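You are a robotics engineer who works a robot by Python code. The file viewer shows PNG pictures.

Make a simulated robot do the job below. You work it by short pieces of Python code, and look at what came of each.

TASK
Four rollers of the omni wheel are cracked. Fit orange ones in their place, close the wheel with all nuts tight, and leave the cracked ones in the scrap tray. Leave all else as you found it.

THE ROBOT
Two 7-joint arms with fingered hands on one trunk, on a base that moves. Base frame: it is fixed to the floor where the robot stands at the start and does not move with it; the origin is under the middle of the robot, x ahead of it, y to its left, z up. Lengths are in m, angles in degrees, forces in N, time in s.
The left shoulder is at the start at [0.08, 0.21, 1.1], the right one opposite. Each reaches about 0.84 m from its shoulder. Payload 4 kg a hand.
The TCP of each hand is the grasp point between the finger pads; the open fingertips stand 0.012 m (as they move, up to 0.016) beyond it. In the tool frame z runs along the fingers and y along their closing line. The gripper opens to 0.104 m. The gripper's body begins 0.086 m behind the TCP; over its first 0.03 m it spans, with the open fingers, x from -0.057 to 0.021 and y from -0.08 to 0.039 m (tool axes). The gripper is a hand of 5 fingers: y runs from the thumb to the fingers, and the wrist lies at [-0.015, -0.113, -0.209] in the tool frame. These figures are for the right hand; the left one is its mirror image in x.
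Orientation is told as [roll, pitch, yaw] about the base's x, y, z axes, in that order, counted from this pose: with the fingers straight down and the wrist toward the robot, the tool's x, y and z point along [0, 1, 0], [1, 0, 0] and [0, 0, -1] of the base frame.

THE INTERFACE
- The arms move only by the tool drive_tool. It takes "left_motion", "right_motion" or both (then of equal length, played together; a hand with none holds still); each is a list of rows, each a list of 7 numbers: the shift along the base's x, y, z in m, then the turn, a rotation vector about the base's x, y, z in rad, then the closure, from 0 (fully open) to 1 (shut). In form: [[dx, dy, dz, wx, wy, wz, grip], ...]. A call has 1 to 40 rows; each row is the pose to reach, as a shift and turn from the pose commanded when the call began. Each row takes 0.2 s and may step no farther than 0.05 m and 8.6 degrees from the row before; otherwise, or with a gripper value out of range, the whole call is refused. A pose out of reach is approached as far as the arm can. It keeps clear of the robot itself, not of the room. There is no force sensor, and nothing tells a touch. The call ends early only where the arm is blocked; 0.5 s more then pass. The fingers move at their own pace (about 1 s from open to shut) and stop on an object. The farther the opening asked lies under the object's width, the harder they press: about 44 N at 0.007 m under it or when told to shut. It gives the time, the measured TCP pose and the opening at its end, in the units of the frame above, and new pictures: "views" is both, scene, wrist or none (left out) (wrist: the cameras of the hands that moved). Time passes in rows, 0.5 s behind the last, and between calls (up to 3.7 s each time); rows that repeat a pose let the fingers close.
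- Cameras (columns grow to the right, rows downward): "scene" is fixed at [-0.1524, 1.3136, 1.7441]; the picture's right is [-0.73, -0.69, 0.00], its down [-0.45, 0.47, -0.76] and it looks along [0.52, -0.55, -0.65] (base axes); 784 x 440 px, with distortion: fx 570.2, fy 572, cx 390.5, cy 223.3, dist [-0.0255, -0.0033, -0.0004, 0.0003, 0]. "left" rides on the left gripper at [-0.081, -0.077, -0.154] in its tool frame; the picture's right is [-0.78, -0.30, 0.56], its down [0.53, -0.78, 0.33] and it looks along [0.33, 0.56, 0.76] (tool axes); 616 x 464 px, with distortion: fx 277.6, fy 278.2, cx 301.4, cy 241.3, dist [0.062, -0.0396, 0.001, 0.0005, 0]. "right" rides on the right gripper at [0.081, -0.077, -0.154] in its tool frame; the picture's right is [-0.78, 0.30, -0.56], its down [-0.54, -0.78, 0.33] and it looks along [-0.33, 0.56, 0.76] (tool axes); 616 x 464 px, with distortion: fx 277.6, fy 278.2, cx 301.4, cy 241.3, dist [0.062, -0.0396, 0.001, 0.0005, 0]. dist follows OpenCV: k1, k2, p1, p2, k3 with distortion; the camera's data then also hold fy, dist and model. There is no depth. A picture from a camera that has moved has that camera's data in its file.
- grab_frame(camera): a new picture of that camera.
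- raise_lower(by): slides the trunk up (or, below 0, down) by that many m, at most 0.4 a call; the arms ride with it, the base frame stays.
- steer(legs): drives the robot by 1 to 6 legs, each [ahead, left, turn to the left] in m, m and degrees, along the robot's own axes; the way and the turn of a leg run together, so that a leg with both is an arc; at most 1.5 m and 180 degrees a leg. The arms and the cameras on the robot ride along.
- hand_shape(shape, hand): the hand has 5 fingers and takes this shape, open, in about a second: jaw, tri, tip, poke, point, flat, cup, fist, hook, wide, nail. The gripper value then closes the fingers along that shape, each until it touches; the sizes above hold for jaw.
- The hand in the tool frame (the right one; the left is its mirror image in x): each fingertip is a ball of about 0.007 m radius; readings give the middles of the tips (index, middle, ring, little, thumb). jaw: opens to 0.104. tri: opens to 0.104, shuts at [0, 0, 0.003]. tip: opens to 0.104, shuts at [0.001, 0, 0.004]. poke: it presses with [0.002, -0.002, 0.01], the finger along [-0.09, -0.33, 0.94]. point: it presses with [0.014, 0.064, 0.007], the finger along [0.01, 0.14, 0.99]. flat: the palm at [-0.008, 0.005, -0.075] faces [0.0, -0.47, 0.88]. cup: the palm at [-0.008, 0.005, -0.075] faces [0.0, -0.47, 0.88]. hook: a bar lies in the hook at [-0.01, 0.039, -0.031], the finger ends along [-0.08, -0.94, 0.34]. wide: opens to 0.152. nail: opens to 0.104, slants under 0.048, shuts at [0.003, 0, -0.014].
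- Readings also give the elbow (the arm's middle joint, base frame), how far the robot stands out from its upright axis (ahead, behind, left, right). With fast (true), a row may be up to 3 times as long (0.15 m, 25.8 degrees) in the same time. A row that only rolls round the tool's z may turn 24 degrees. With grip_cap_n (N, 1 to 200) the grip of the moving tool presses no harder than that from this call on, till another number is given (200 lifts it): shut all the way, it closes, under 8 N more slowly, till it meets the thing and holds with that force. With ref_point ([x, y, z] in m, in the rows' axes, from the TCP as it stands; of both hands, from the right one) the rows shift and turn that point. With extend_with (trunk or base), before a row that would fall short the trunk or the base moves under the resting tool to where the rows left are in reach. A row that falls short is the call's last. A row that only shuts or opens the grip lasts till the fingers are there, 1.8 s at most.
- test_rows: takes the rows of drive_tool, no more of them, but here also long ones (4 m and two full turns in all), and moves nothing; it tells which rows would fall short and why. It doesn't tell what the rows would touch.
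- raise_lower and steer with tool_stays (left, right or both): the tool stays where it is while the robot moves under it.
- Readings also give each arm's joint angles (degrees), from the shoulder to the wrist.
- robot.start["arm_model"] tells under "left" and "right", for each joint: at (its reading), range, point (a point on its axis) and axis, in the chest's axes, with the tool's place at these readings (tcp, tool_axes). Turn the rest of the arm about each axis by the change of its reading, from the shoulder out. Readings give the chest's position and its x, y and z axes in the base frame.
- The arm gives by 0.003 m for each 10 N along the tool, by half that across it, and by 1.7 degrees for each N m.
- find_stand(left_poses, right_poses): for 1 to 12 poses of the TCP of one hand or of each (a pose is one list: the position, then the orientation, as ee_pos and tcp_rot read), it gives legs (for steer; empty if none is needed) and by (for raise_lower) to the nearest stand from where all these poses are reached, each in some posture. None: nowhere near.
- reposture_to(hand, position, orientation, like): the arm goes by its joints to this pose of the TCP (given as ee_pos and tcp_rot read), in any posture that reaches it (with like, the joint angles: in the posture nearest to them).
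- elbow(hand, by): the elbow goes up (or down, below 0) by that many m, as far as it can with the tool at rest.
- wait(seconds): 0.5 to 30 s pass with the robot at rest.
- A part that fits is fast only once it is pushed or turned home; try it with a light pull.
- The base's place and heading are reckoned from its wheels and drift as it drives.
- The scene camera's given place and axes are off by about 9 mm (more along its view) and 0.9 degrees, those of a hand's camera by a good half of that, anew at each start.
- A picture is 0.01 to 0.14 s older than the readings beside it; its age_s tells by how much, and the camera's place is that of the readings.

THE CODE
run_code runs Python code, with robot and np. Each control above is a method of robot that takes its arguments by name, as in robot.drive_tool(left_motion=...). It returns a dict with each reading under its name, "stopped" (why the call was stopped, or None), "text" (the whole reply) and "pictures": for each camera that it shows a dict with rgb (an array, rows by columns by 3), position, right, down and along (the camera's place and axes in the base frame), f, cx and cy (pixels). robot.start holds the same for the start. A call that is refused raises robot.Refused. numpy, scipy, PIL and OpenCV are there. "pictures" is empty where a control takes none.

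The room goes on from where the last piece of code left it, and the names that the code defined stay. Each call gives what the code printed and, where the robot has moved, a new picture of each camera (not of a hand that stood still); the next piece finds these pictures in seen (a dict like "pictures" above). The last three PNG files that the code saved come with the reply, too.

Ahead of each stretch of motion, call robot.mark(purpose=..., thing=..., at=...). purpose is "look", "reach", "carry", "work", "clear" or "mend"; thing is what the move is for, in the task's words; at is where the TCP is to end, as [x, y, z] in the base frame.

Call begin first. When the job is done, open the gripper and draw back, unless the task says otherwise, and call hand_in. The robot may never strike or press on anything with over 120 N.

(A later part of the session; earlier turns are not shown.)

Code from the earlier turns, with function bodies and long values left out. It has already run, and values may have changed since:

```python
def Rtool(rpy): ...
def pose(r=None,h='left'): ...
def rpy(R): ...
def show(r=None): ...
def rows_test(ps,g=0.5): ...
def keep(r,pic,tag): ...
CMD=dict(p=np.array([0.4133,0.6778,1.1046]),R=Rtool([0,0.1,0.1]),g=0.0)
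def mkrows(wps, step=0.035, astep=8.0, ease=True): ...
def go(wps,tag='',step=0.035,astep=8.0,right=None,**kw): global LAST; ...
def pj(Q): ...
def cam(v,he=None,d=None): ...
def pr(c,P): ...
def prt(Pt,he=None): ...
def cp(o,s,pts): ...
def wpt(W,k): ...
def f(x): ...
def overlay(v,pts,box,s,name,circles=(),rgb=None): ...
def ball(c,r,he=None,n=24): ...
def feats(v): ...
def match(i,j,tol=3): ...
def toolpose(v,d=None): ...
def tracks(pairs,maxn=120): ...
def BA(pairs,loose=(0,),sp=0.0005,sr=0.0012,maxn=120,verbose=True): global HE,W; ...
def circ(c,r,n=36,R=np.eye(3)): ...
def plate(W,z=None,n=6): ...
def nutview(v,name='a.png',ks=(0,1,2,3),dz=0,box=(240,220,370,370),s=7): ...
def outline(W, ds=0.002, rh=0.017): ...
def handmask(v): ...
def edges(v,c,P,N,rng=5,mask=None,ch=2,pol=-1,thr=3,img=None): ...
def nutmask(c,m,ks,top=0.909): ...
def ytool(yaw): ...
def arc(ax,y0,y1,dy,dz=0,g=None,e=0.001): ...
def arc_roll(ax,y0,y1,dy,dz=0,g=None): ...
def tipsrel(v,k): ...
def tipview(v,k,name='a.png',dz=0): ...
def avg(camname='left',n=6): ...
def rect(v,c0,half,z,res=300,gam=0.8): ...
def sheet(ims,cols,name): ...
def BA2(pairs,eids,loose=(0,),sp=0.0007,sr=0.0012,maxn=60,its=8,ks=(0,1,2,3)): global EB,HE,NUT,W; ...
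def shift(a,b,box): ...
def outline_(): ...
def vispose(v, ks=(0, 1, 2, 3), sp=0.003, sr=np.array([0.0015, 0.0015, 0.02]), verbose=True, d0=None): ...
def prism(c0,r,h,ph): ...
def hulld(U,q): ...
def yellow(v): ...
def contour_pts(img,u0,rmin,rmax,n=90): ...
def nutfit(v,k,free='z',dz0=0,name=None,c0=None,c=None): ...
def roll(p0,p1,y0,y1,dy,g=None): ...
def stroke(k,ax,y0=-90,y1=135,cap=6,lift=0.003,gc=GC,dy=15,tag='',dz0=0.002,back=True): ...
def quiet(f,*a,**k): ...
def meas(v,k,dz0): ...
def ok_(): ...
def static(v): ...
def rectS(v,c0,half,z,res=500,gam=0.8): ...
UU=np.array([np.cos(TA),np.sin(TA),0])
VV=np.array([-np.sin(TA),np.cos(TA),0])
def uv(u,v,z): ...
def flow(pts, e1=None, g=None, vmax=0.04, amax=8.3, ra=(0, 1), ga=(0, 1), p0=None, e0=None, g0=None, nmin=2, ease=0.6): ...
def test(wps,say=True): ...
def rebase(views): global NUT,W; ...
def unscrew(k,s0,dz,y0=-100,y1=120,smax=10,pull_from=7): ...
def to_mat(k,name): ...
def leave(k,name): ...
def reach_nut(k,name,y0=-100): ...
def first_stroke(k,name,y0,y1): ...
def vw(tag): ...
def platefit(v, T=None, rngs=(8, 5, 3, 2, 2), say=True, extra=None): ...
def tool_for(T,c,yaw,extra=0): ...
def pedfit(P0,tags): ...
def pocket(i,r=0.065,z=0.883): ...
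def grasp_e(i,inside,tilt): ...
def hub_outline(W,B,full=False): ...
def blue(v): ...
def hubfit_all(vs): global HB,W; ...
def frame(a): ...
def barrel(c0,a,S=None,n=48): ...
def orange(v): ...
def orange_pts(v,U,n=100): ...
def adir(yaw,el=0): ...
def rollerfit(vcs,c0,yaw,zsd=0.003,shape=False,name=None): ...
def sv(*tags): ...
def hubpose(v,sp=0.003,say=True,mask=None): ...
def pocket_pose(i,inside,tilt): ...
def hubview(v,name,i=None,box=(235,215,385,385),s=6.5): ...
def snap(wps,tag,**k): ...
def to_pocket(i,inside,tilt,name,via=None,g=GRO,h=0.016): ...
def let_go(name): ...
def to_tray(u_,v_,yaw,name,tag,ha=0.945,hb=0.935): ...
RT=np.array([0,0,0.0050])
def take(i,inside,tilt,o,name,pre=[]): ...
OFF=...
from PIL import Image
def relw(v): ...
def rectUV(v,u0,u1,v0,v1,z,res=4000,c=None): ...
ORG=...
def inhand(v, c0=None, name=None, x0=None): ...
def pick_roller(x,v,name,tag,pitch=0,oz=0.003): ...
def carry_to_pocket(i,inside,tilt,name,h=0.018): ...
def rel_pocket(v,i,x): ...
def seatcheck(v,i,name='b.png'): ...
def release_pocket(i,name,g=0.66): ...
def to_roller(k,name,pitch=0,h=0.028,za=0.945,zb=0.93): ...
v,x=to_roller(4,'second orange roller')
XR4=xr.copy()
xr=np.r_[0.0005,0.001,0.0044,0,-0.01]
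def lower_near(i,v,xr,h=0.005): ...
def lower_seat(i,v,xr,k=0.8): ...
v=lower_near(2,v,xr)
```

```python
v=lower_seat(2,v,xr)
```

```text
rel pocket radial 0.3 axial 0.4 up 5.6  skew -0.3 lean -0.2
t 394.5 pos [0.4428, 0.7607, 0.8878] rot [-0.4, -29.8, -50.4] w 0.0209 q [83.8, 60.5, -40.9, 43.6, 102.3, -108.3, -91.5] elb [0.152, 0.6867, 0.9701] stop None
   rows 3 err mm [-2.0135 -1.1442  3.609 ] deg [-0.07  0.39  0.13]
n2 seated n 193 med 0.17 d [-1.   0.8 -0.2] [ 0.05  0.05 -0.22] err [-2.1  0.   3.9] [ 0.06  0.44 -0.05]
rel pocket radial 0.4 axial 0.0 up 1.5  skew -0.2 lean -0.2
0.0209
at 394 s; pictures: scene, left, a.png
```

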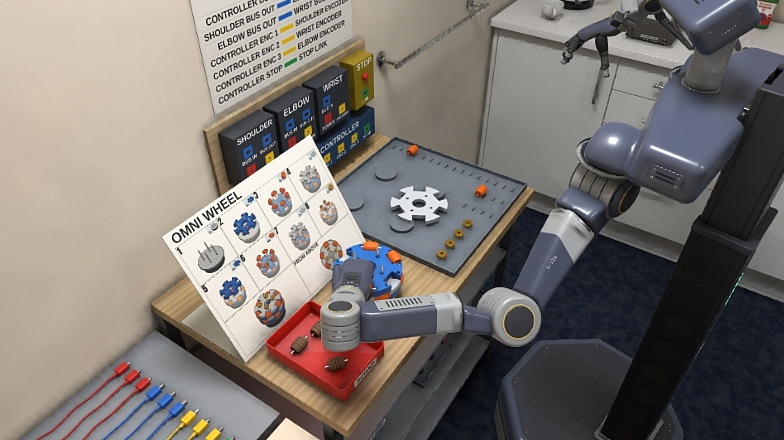

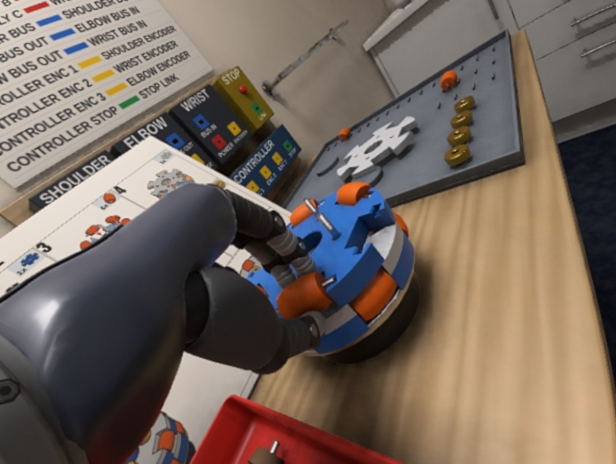

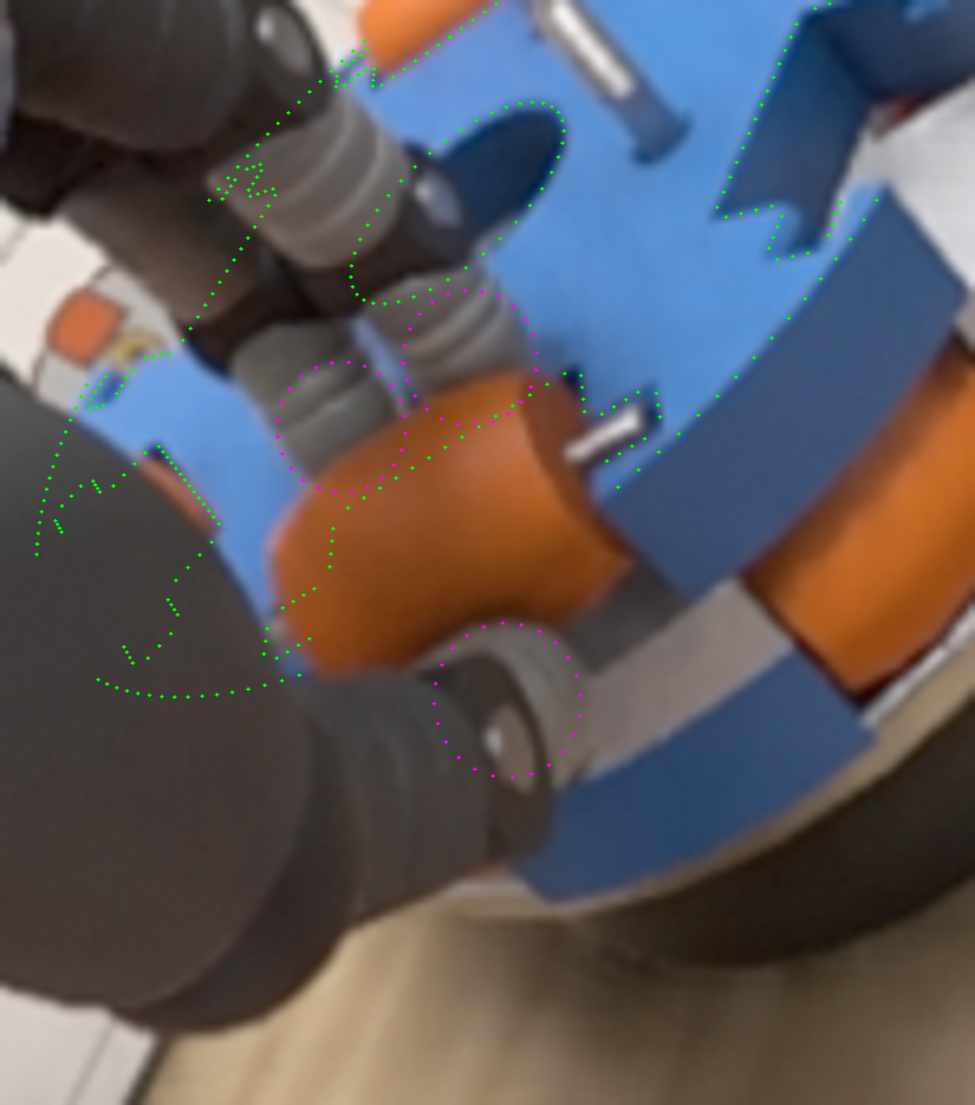

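```python
v=release_pocket(2,'second orange roller',0.67); seatcheck(vw('p2 over'),2,'a.png')
```

```text
t 396.5 pos [0.4415, 0.763, 0.921] rot [-0.2, -29.7, -50.4] w 0.0338 q [83.8, 62.7, -39.0, 45.8, 103.3, -109.8, -87.0] elb [0.1556, 0.6909, 0.9749] stop None
   rows 4 err mm [-2.364  -0.0055  2.809 ] deg [0.12 0.32 0.23]
n2 left n 217 med 0.17 d [-0.1  0.4 -1.2] [ 0.05  0.03 -0.24] err [-1.9  0.5  2.1] [ 0.16  0.39 -0.04]
at 397 s; pictures: scene, left, b.png, a.png
```

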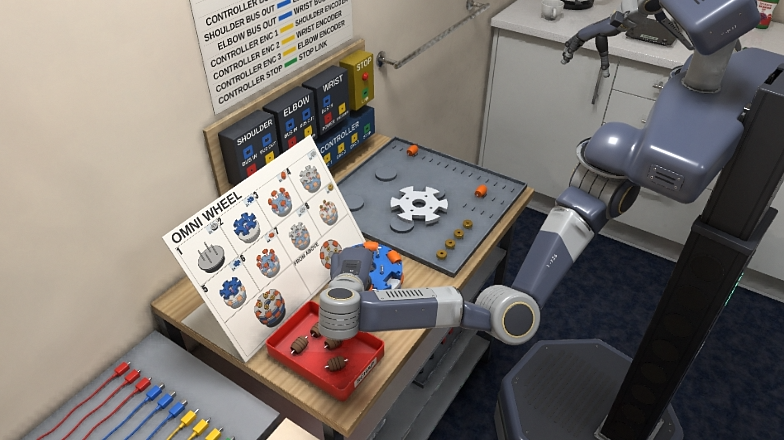

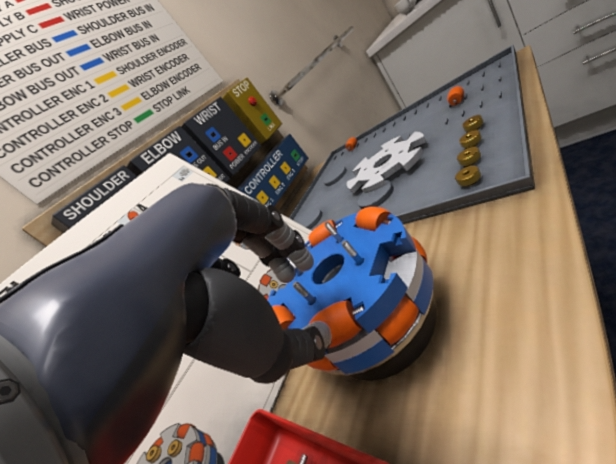

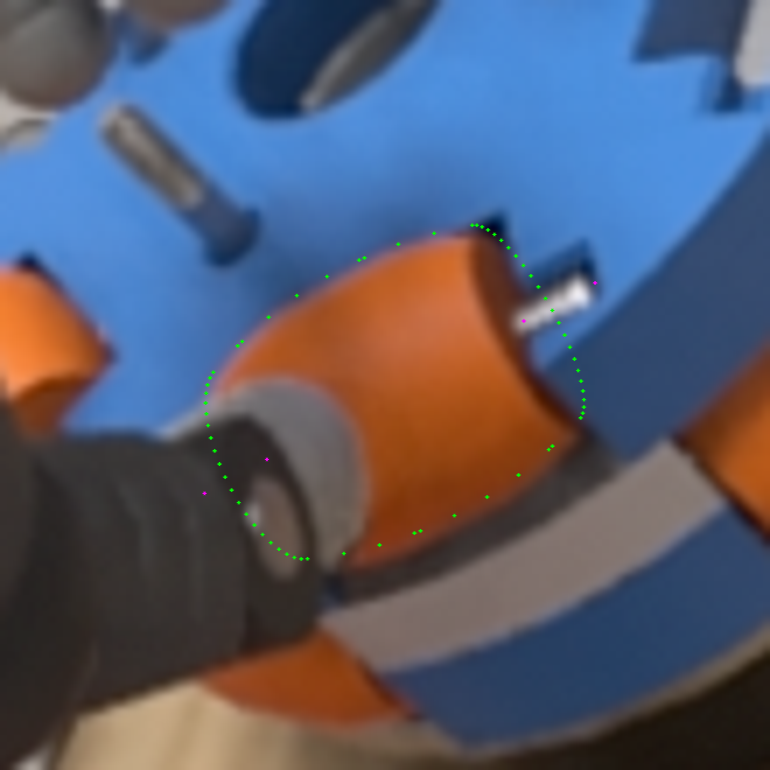

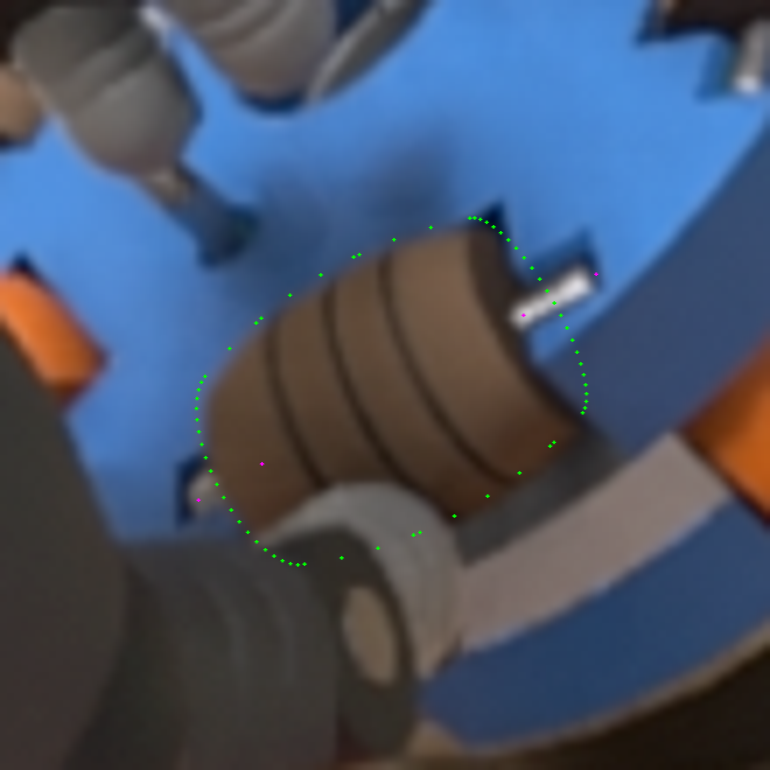

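```python
v,x=to_roller(2,'third orange roller',za=0.958,zb=0.94)
```

```text
23 rows: every row is in reach
t 402.0 pos [0.5156, 0.2493, 0.8501] rot [0.1, 0.1, 10.3] w 0.0354 q [14.8, 47.5, -70.6, 106.6, 11.4, -107.1, 70.5] elb [0.3443, 0.5061, 0.9217] stop None
   rows 22 err mm [-1.2  0.   1.7] deg [0.08 0.12 0.3 ]
roller [0.5172 0.2496 0.8179] yaw 98.9 [0.013  0.0104 0.016 ] med 0.23
[-0.0015  0.0004  0.0022]
at 402 s; pictures: scene, left, a.png
```

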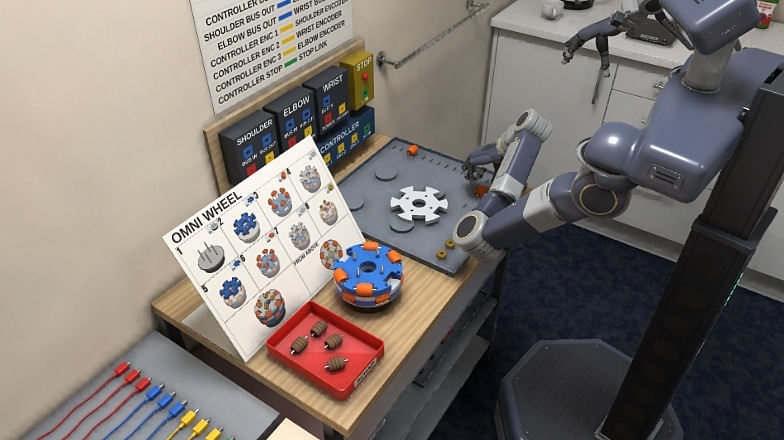

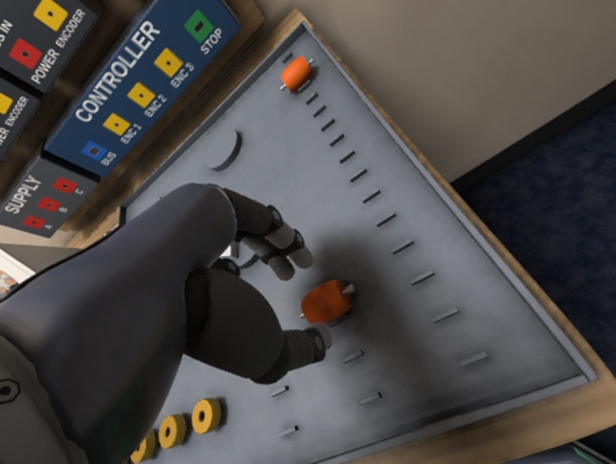

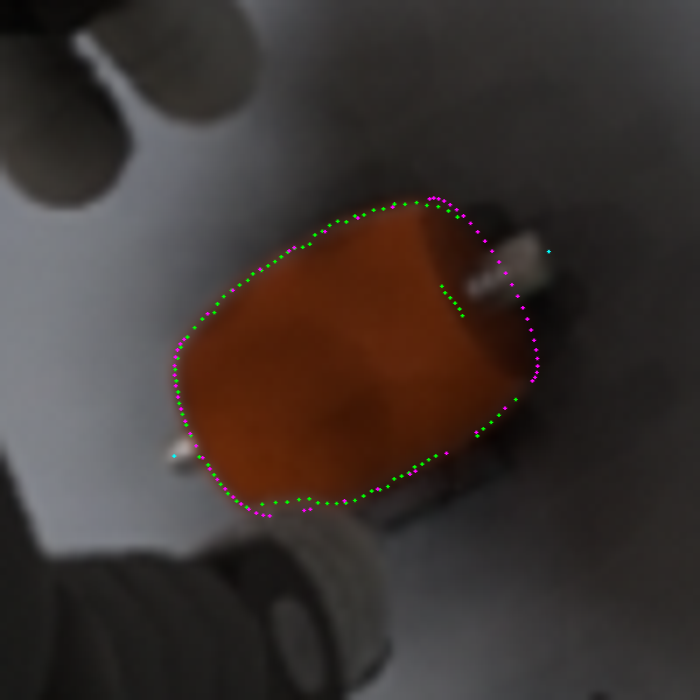

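```python
xr=pick_roller(x,v,'third orange roller','r2')
```

```text
t 404.3 pos [0.5171, 0.2483, 0.823] rot [-0.3, -0.2, 9.3] w 0.0196 q [17.9, 44.6, -74.9, 104.9, 9.1, -101.4, 70.6] elb [0.3327, 0.5129, 0.9133] stop None
   rows 4 err mm [-1.6424 -0.9177  2.6668] deg [-0.26 -0.24  0.44]
r2 closed in tool [0.9 0.2 4.9] skew [3.2 7. ] med 0.16 46
0.0196 [[-8.4, 17.8, 3.8], [7.5, 16.4, 3.4], [-0.2, -18.7, 2.8]]
t 405.3 pos [0.517, 0.2498, 0.8488] rot [-0.3, -0.1, 9.1] w 0.0179 q [15.8, 47.2, -71.3, 106.5, 11.5, -105.5, 69.7] elb [0.3432, 0.5072, 0.921] stop None
   rows 3 err mm [-1.7424  0.5823  3.4668] deg [-0.28 -0.15  0.25]
0.0179 [[-9.5, 16.9, 4.4], [7.5, 16.4, 3.4], [-0.2, -18.7, 2.8]]
r2 lifted in tool [ 0.7 -0.1  5.5] skew [-1.  -0.6] med 0.19 68
at 405 s; pictures: scene, left, a.png, b.png
```

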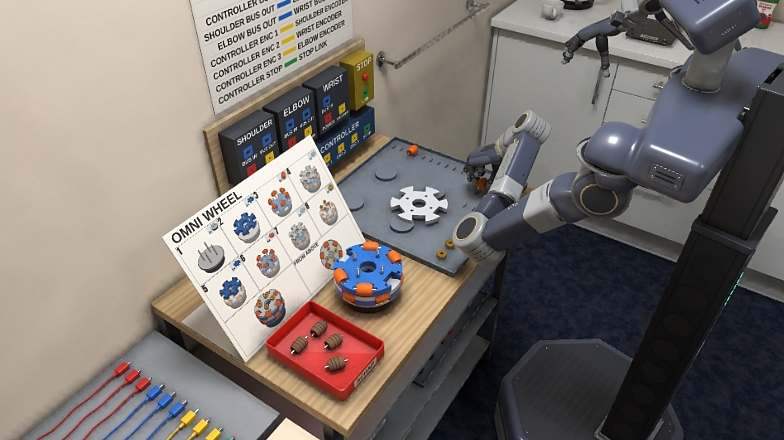

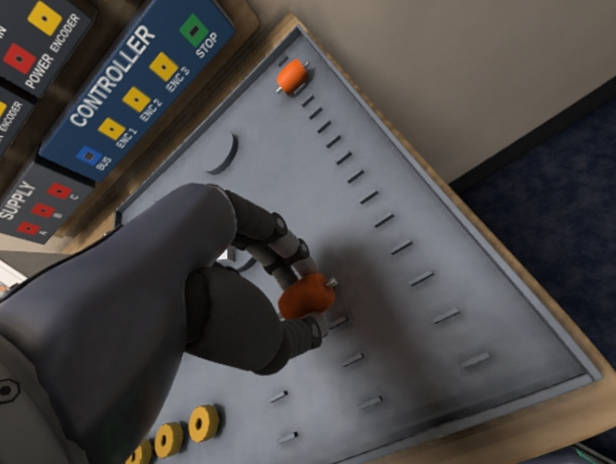

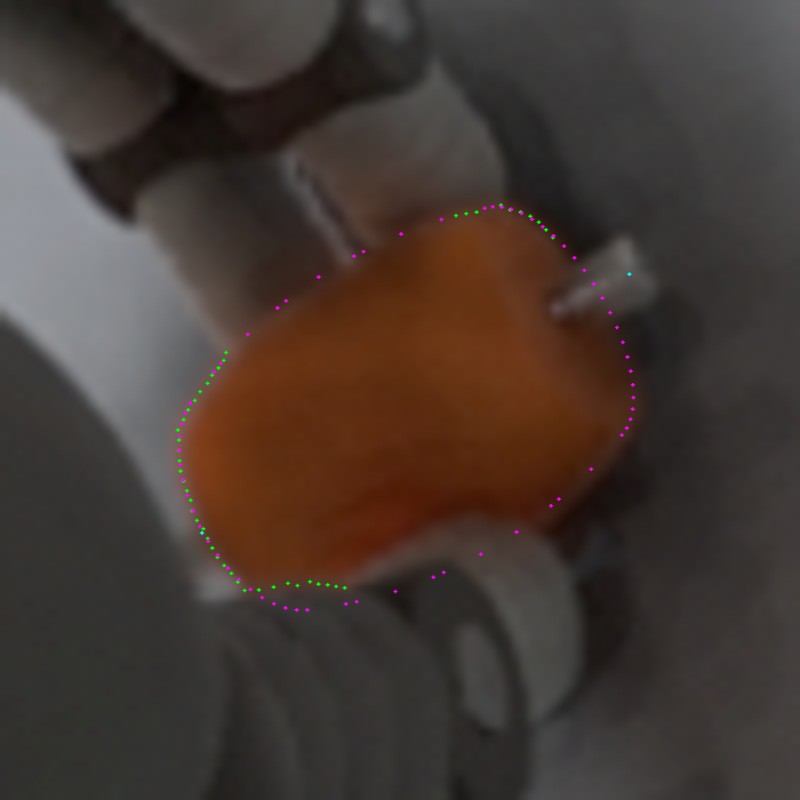

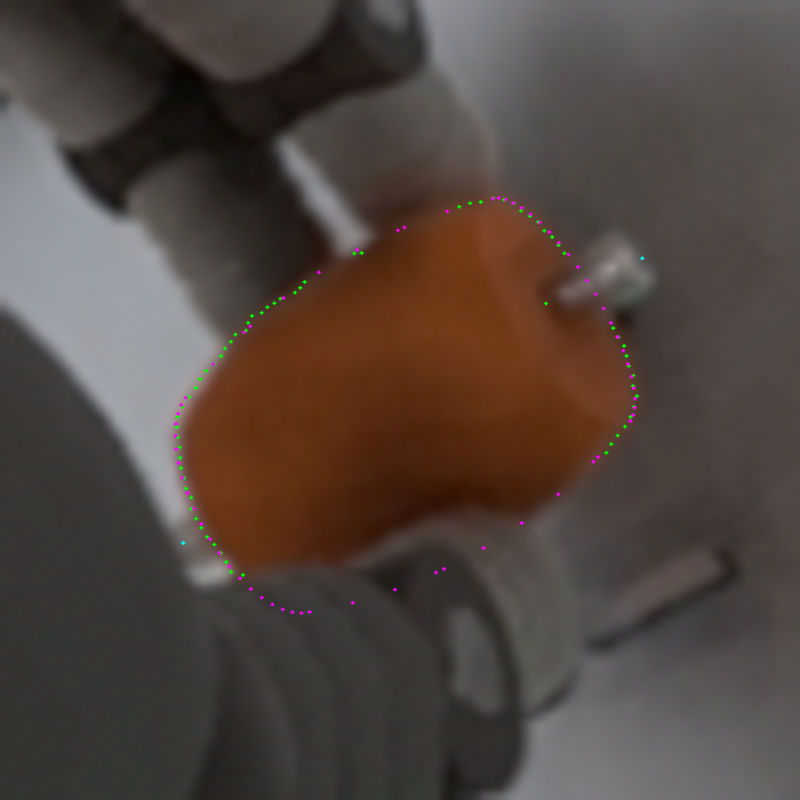

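```python
XR2=xr.copy()
v,xr=carry_to_pocket(3,'fingers',30,'third orange roller'); rel_pocket(v,3,xr); rel_pocket(v,3,XR2); print((v['tips'][[0,1,4]]*1000).round(1).tolist())
```

```text
24 rows: every row is in reach
t 410.3 pos [0.4207, 0.6995, 0.9046] rot [-0.3, -30.0, 9.6] w 0.019 q [96.7, 12.0, -26.3, 116.6, 58.6, -81.0, -42.7] elb [0.121, 0.4746, 0.8355] stop None
   rows 23 err mm [-0.8852 -0.0562  1.6699] deg [-0.26 -0.04  0.18]
n3 over n 172 med 0.27 d [-0.6 -1.   0.4] [-0.02  0.03 -0.47] err [-1.6 -0.3  2.8] [-0.22  0.07 -0.3 ]
n3 over in tool [ 0.1 -0.7  3.9] skew [-1.6 -1. ] med 0.32 108
0.019
rel pocket radial 1.4 axial -0.1 up 18.7  skew -1.6 lean 0.1
rel pocket radial 0.1 axial -0.6 up 17.6  skew -0.8 lean 0.2
[[-9.5, 16.9, 4.4], [8.8, 16.1, 3.9], [-0.8, -18.7, 2.6]]
at 410 s; pictures: scene, left, a.png, b.png
```

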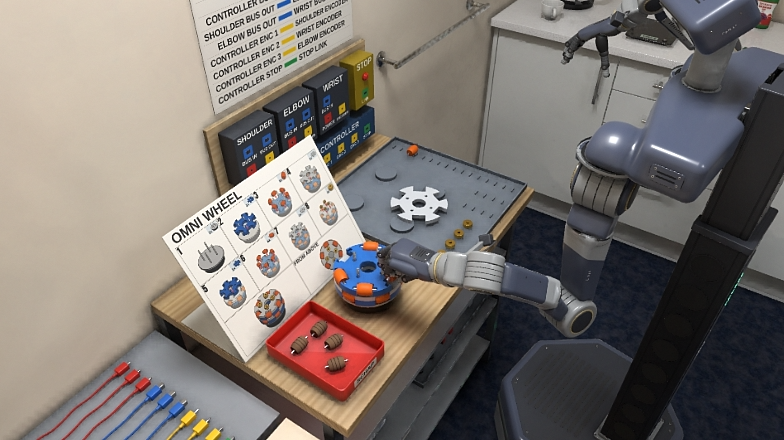

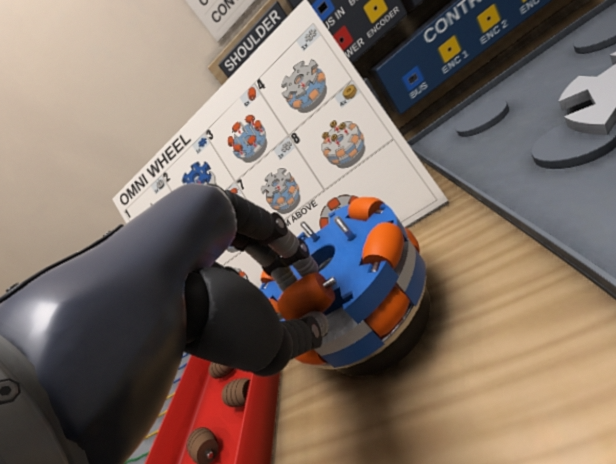

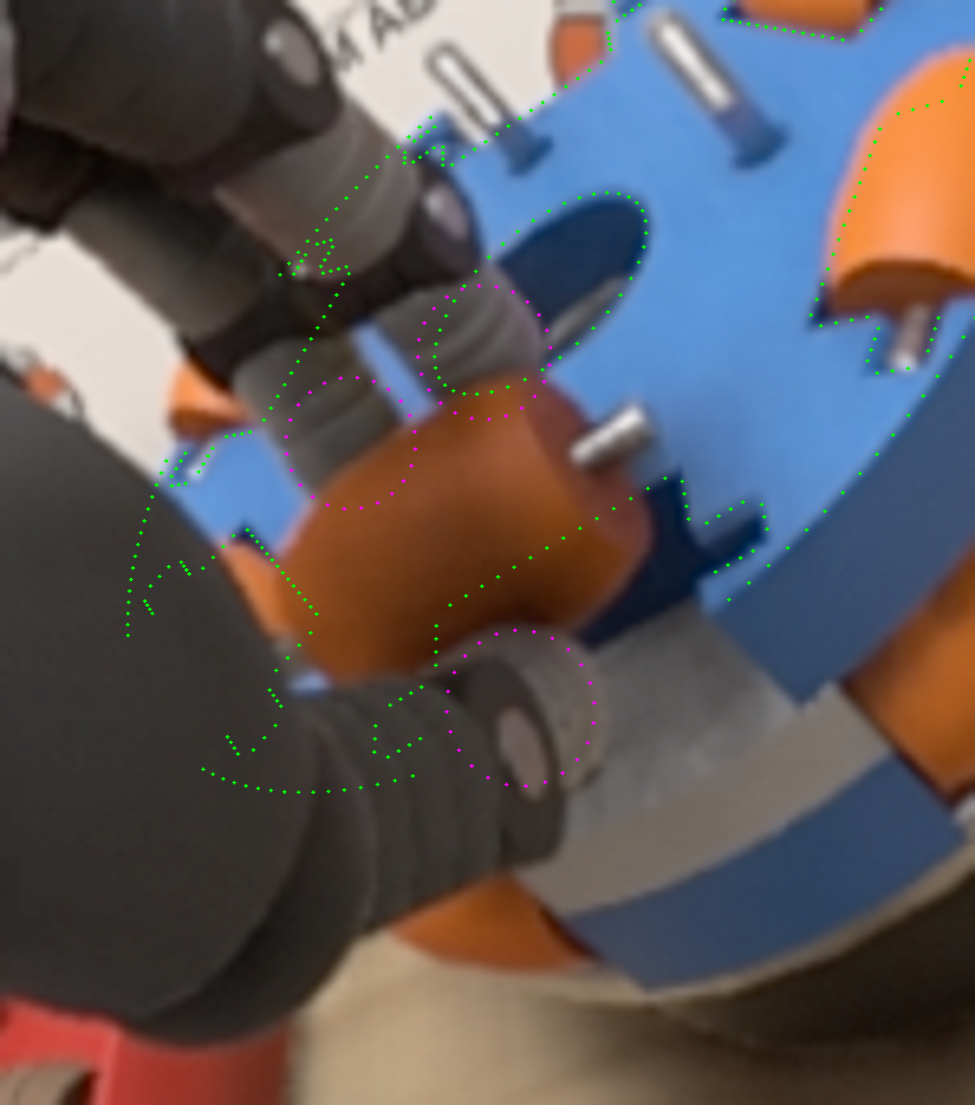

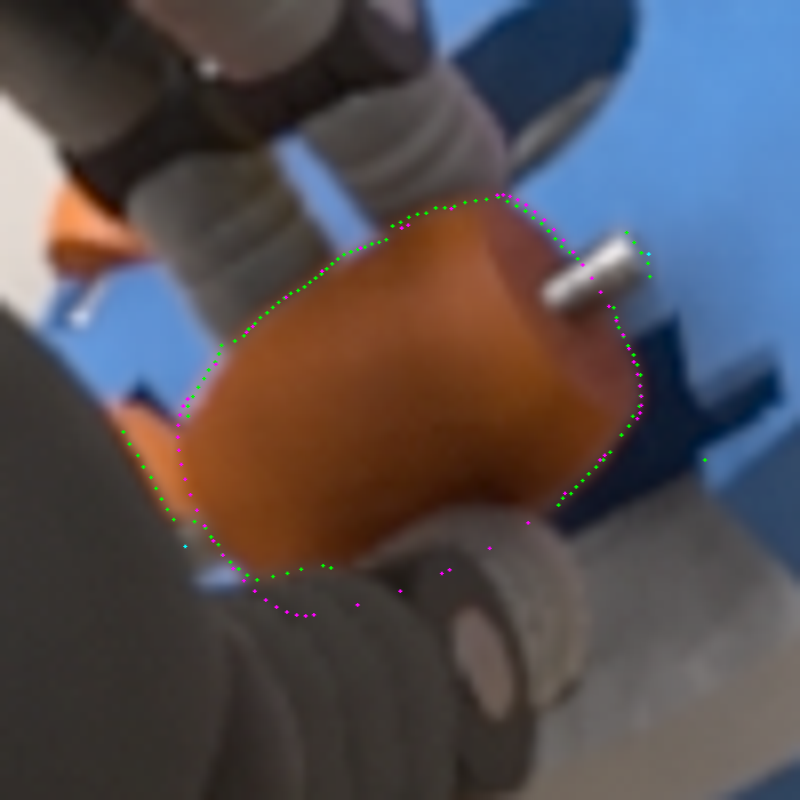

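```python
xr=np.r_[0.0005,-0.0003,0.005,-0.018,-0.01]
v=lower_near(3,v,xr); hubview(vw('p3 closed'),'b.png'); print(vw('p3 over').get('g'),vw('p3 over')['w'])
```

```text
rel pocket radial 0.5 axial -0.5 up 18.0  skew -0.9 lean 0.2
t 411.2 pos [0.4198, 0.7003, 0.8925] rot [-0.3, -30.0, 9.6] w 0.019 q [92.7, 9.7, -21.6, 115.6, 57.9, -80.7, -45.9] elb [0.1281, 0.4638, 0.8328] stop None
   rows 3 err mm [-2.0621  1.1886  2.5765] deg [-0.26 -0.04  0.18]
n3 near n 165 med 0.25 d [-0.6 -0.6 -0.2] [-0.02  0.07 -0.15] err [-2.1  0.3  2.9] [-0.22  0.08 -0.04]
rel pocket radial 0.6 axial -0.7 up 5.2  skew -1.1 lean 0.2
None 0.0363
at 411 s; pictures: scene, left, a.png, b.png
```

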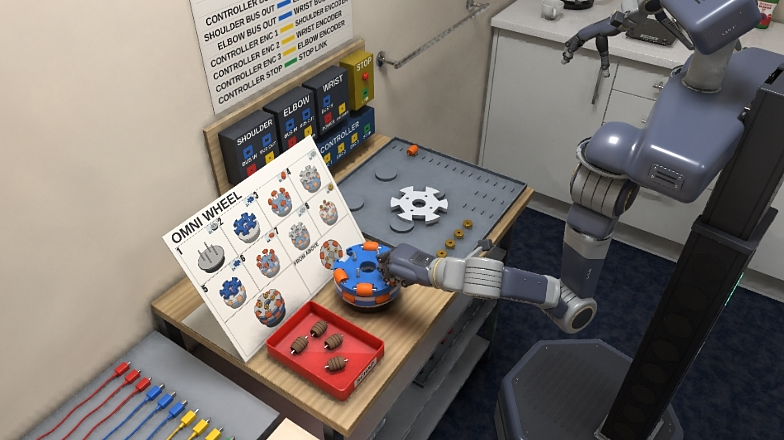

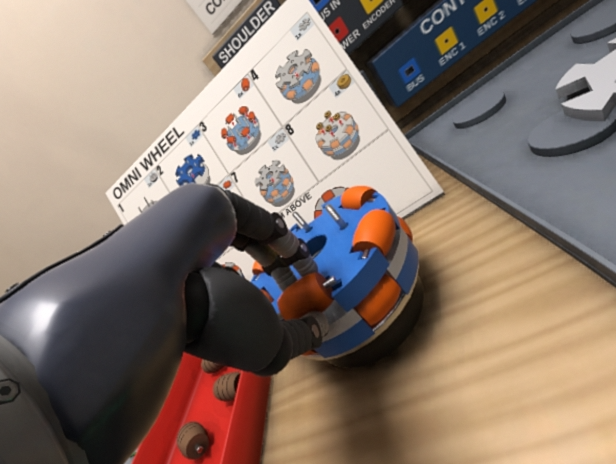

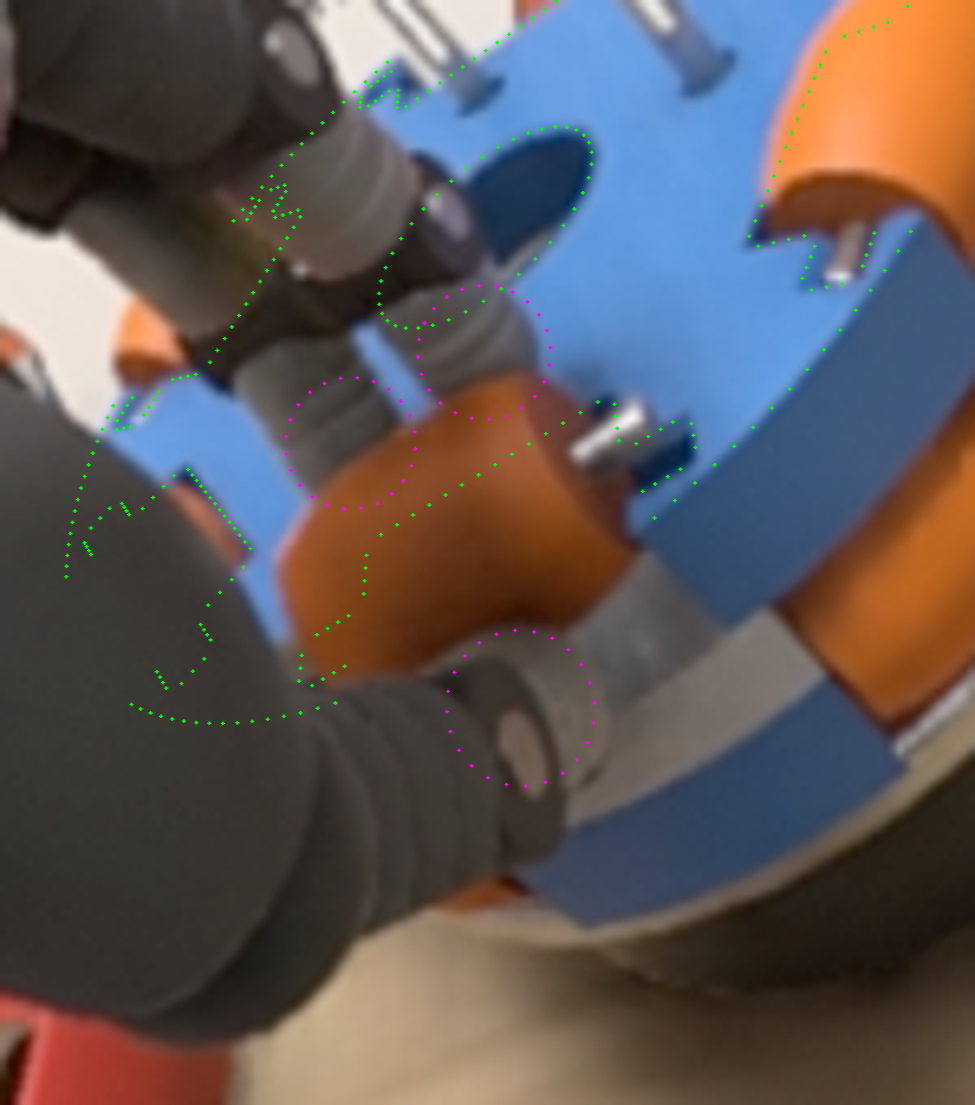

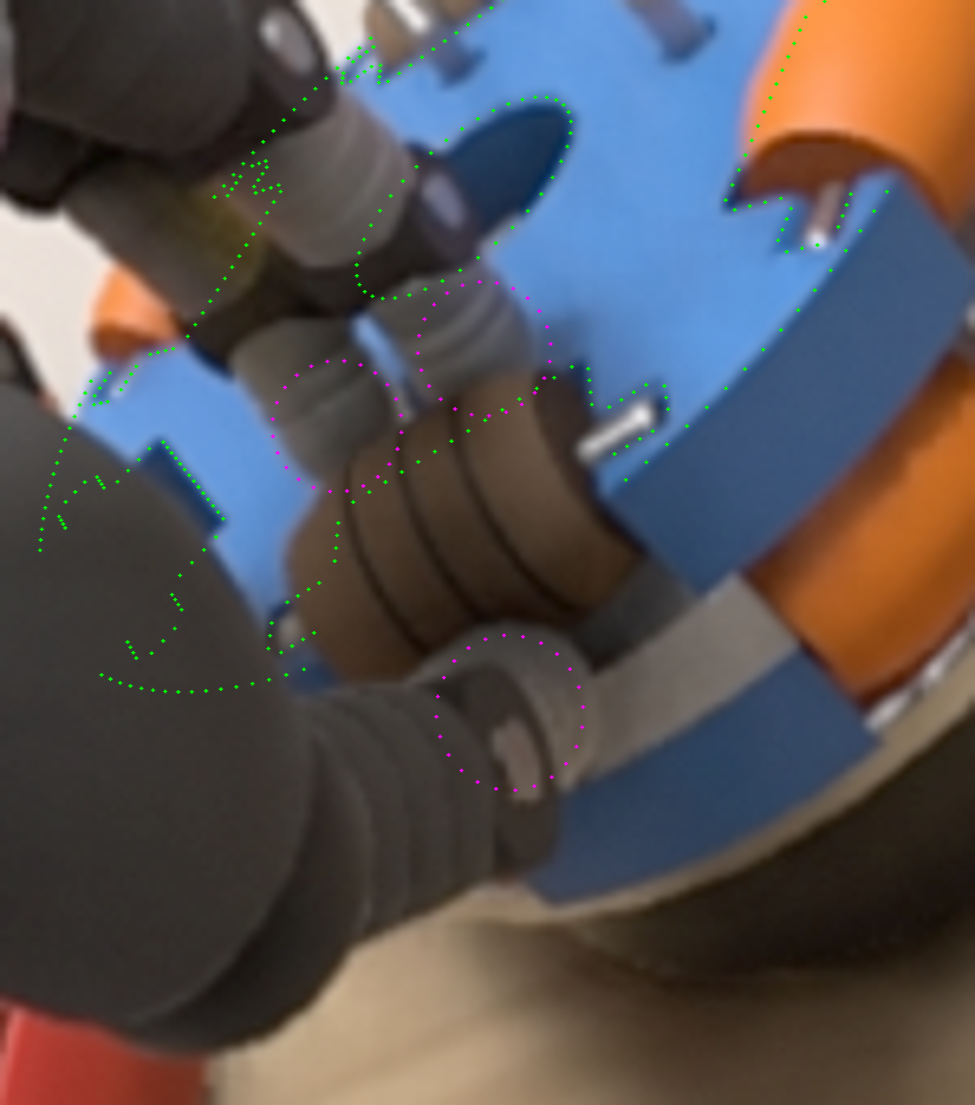

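```python
v=lower_seat(3,v,xr,k=1.0)
```

```text
rel pocket radial 0.6 axial -0.7 up 5.2  skew -1.1 lean 0.2
t 412.1 pos [0.4211, 0.6996, 0.8881] rot [-0.1, -30.0, 9.7] w 0.0181 q [92.6, 8.7, -21.6, 115.4, 57.8, -80.0, -46.9] elb [0.1302, 0.4577, 0.8305] stop None
   rows 3 err mm [-1.3185  1.1469  3.3341] deg [-0.09 -0.01  0.38]
n3 seated n 171 med 0.28 d [-0.9 -0.6  0.1] [-0.    0.07 -0.34] err [-2.2  0.5  4. ] [-0.08  0.02  0.  ]
rel pocket radial 0.3 axial -0.2 up 1.1  skew -1.2 lean 0.1
0.0181
at 412 s; pictures: scene, left, a.png
```

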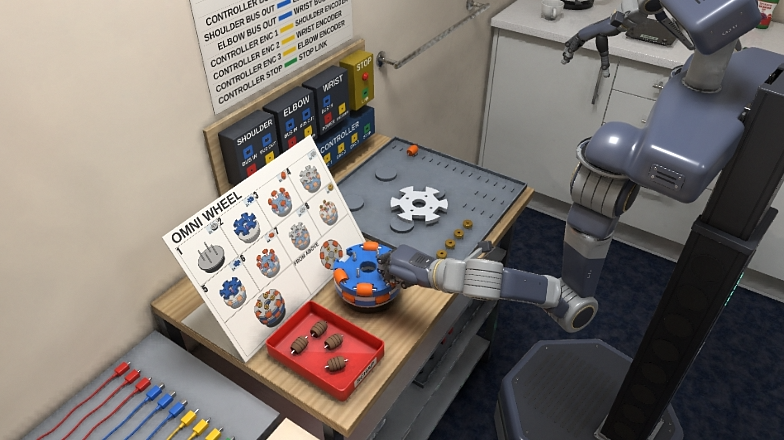

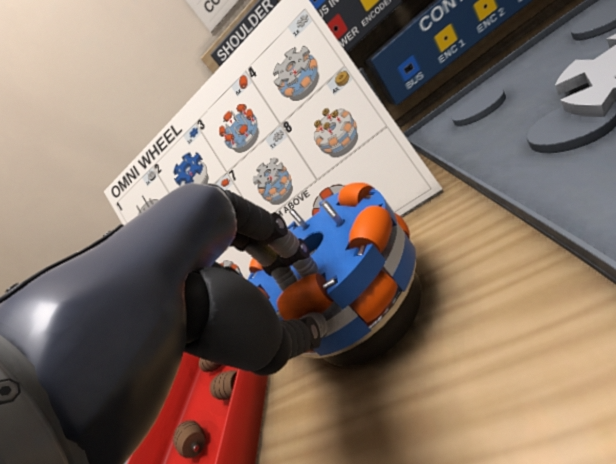

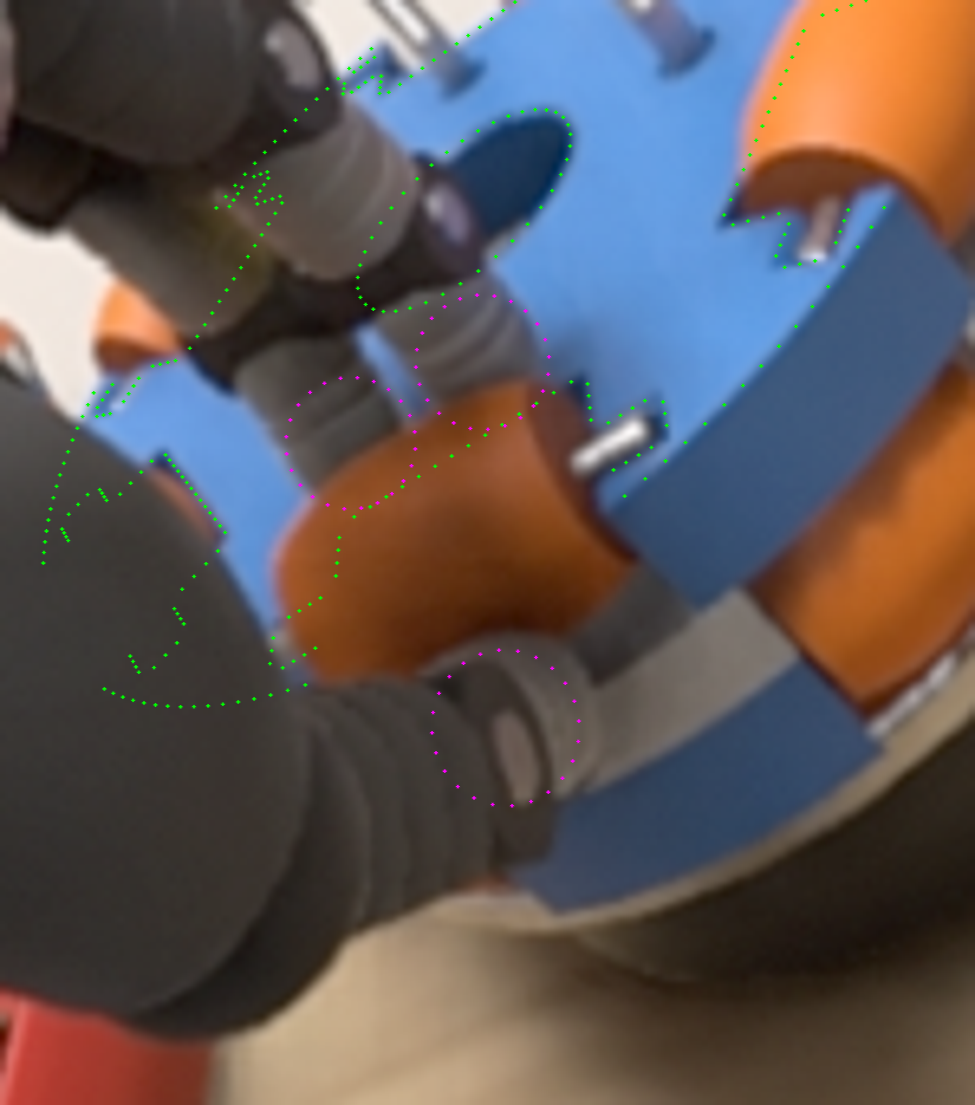

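```python
v=release_pocket(3,'third orange roller',0.68); seatcheck(vw('p3 over'),3,'a.png')
for pitch in (0,-8,-15):
    e=[0,pitch,10]; tp=ORG[1]-Rtool(e)@RT
    print(pitch, robot.test_rows(left_motion=mkrows([(tp-OFF+[0,0,0.06],e,None,0.2,30),(tp-OFF,e,None,0.2,30)])[0])['text'][:300])
```

```text
t 414.5 pos [0.4195, 0.6977, 0.922] rot [-0.2, -29.8, 9.4] w 0.0332 q [91.7, 13.9, -20.9, 118.2, 58.2, -83.5, -39.8] elb [0.1337, 0.4861, 0.8356] stop None
   rows 4 err mm [-1.4381 -0.5115  3.2341] deg [-0.2   0.17  0.03]
n3 left n 212 med 0.3 d [-0.5 -0.1 -1. ] [-0.    0.03 -0.26] err [-1.8 -0.8  2.8] [-0.2   0.16 -0.15]
0 every row is in reach
left fingertips at the last pose, as now bent (base frame): [[0.814, 0.22, 0.819], [0.811, 0.237, 0.819], [0.777, 0.249, 0.878], [0.774, 0.259, 0.885], [0.765, 0.221, 0.82]]
-8 every row is in reach
left fingertips at the last pose, as now bent (base frame): [[0.813, 0.22, 0.822], [0.81, 0.237, 0.822], [0.769, 0.247, 0.876], [0.765, 0.258, 0.883], [0.765, 0.221, 0.817]]
-15 every row is in reach
left fingertips at the last pose, as now bent (base frame): [[0.813, 0.22, 0.825], [0.81, 0.237, 0.825], [0.762, 0.246, 0.874], [0.757, 0.256, 0.88], [0.765, 0.221, 0.814]]
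at 415 s; pictures: scene, left, b.png, a.png
```

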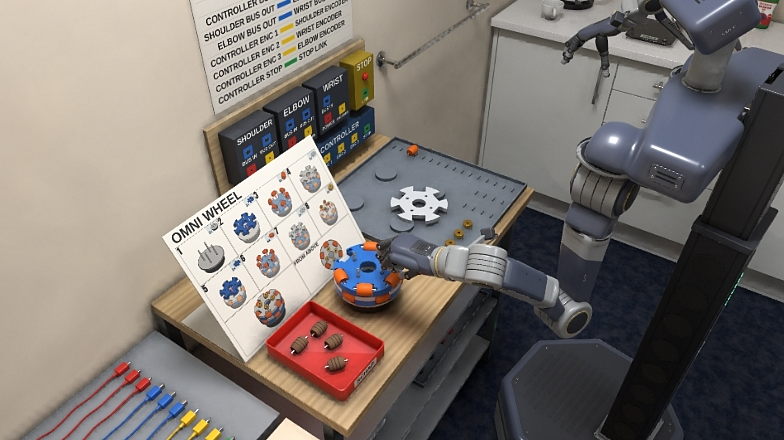

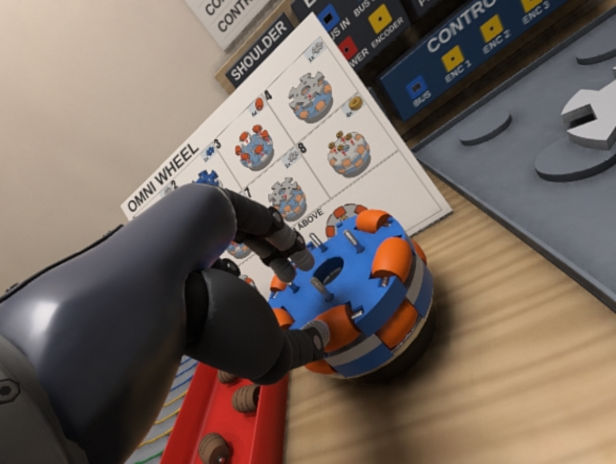

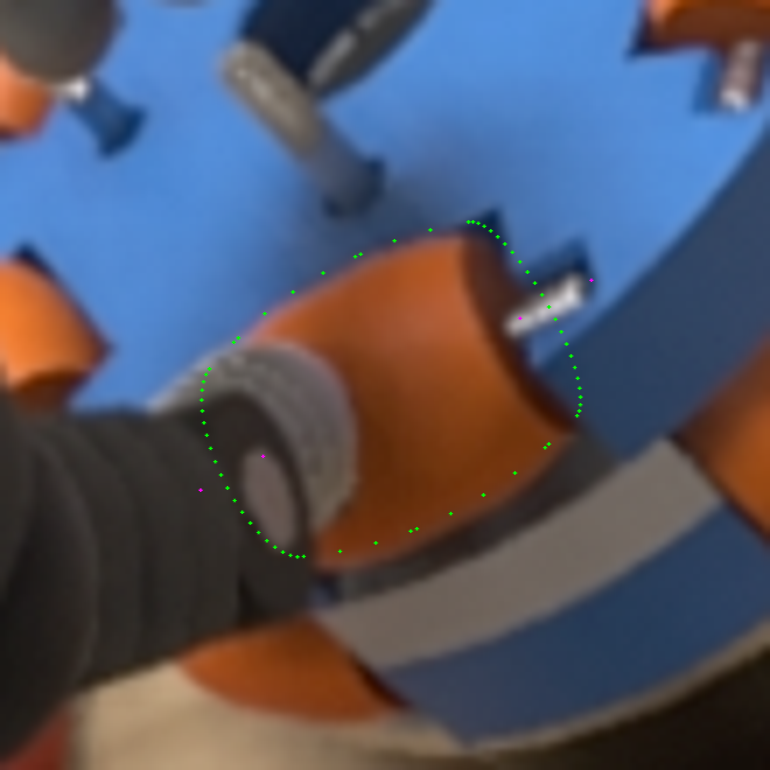

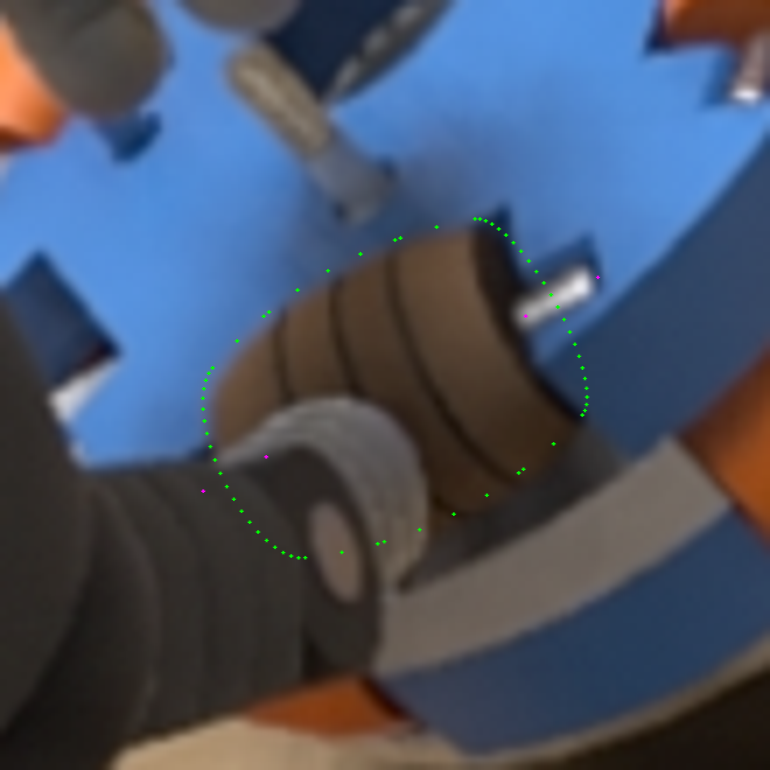

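```python
print(ORG[1]@UU,ORG[1]@VV)
Image.fromarray(np.hstack([rectUV(vw('r2 over'),0.70,1.0,-0.02,0.30,0.80,res=2400),rectUV(vw('r3 over'),0.70,1.0,-0.02,0.30,0.80,res=2400)])).save('c.png')
x1=rollerfit([(vw(t),cam(vw(t))) for t in ('r3 over','r2 over')],ORG[1],np.radians(100),zsd=0.001,name='a.png')
```

```text
0.8156902340004866 0.08464279151960555
roller [0.788  0.2279 0.82  ] yaw 98.9 [0.0101 0.0104 0.016 ] med 0.71
at 415 s; pictures: c.png, a.png
```

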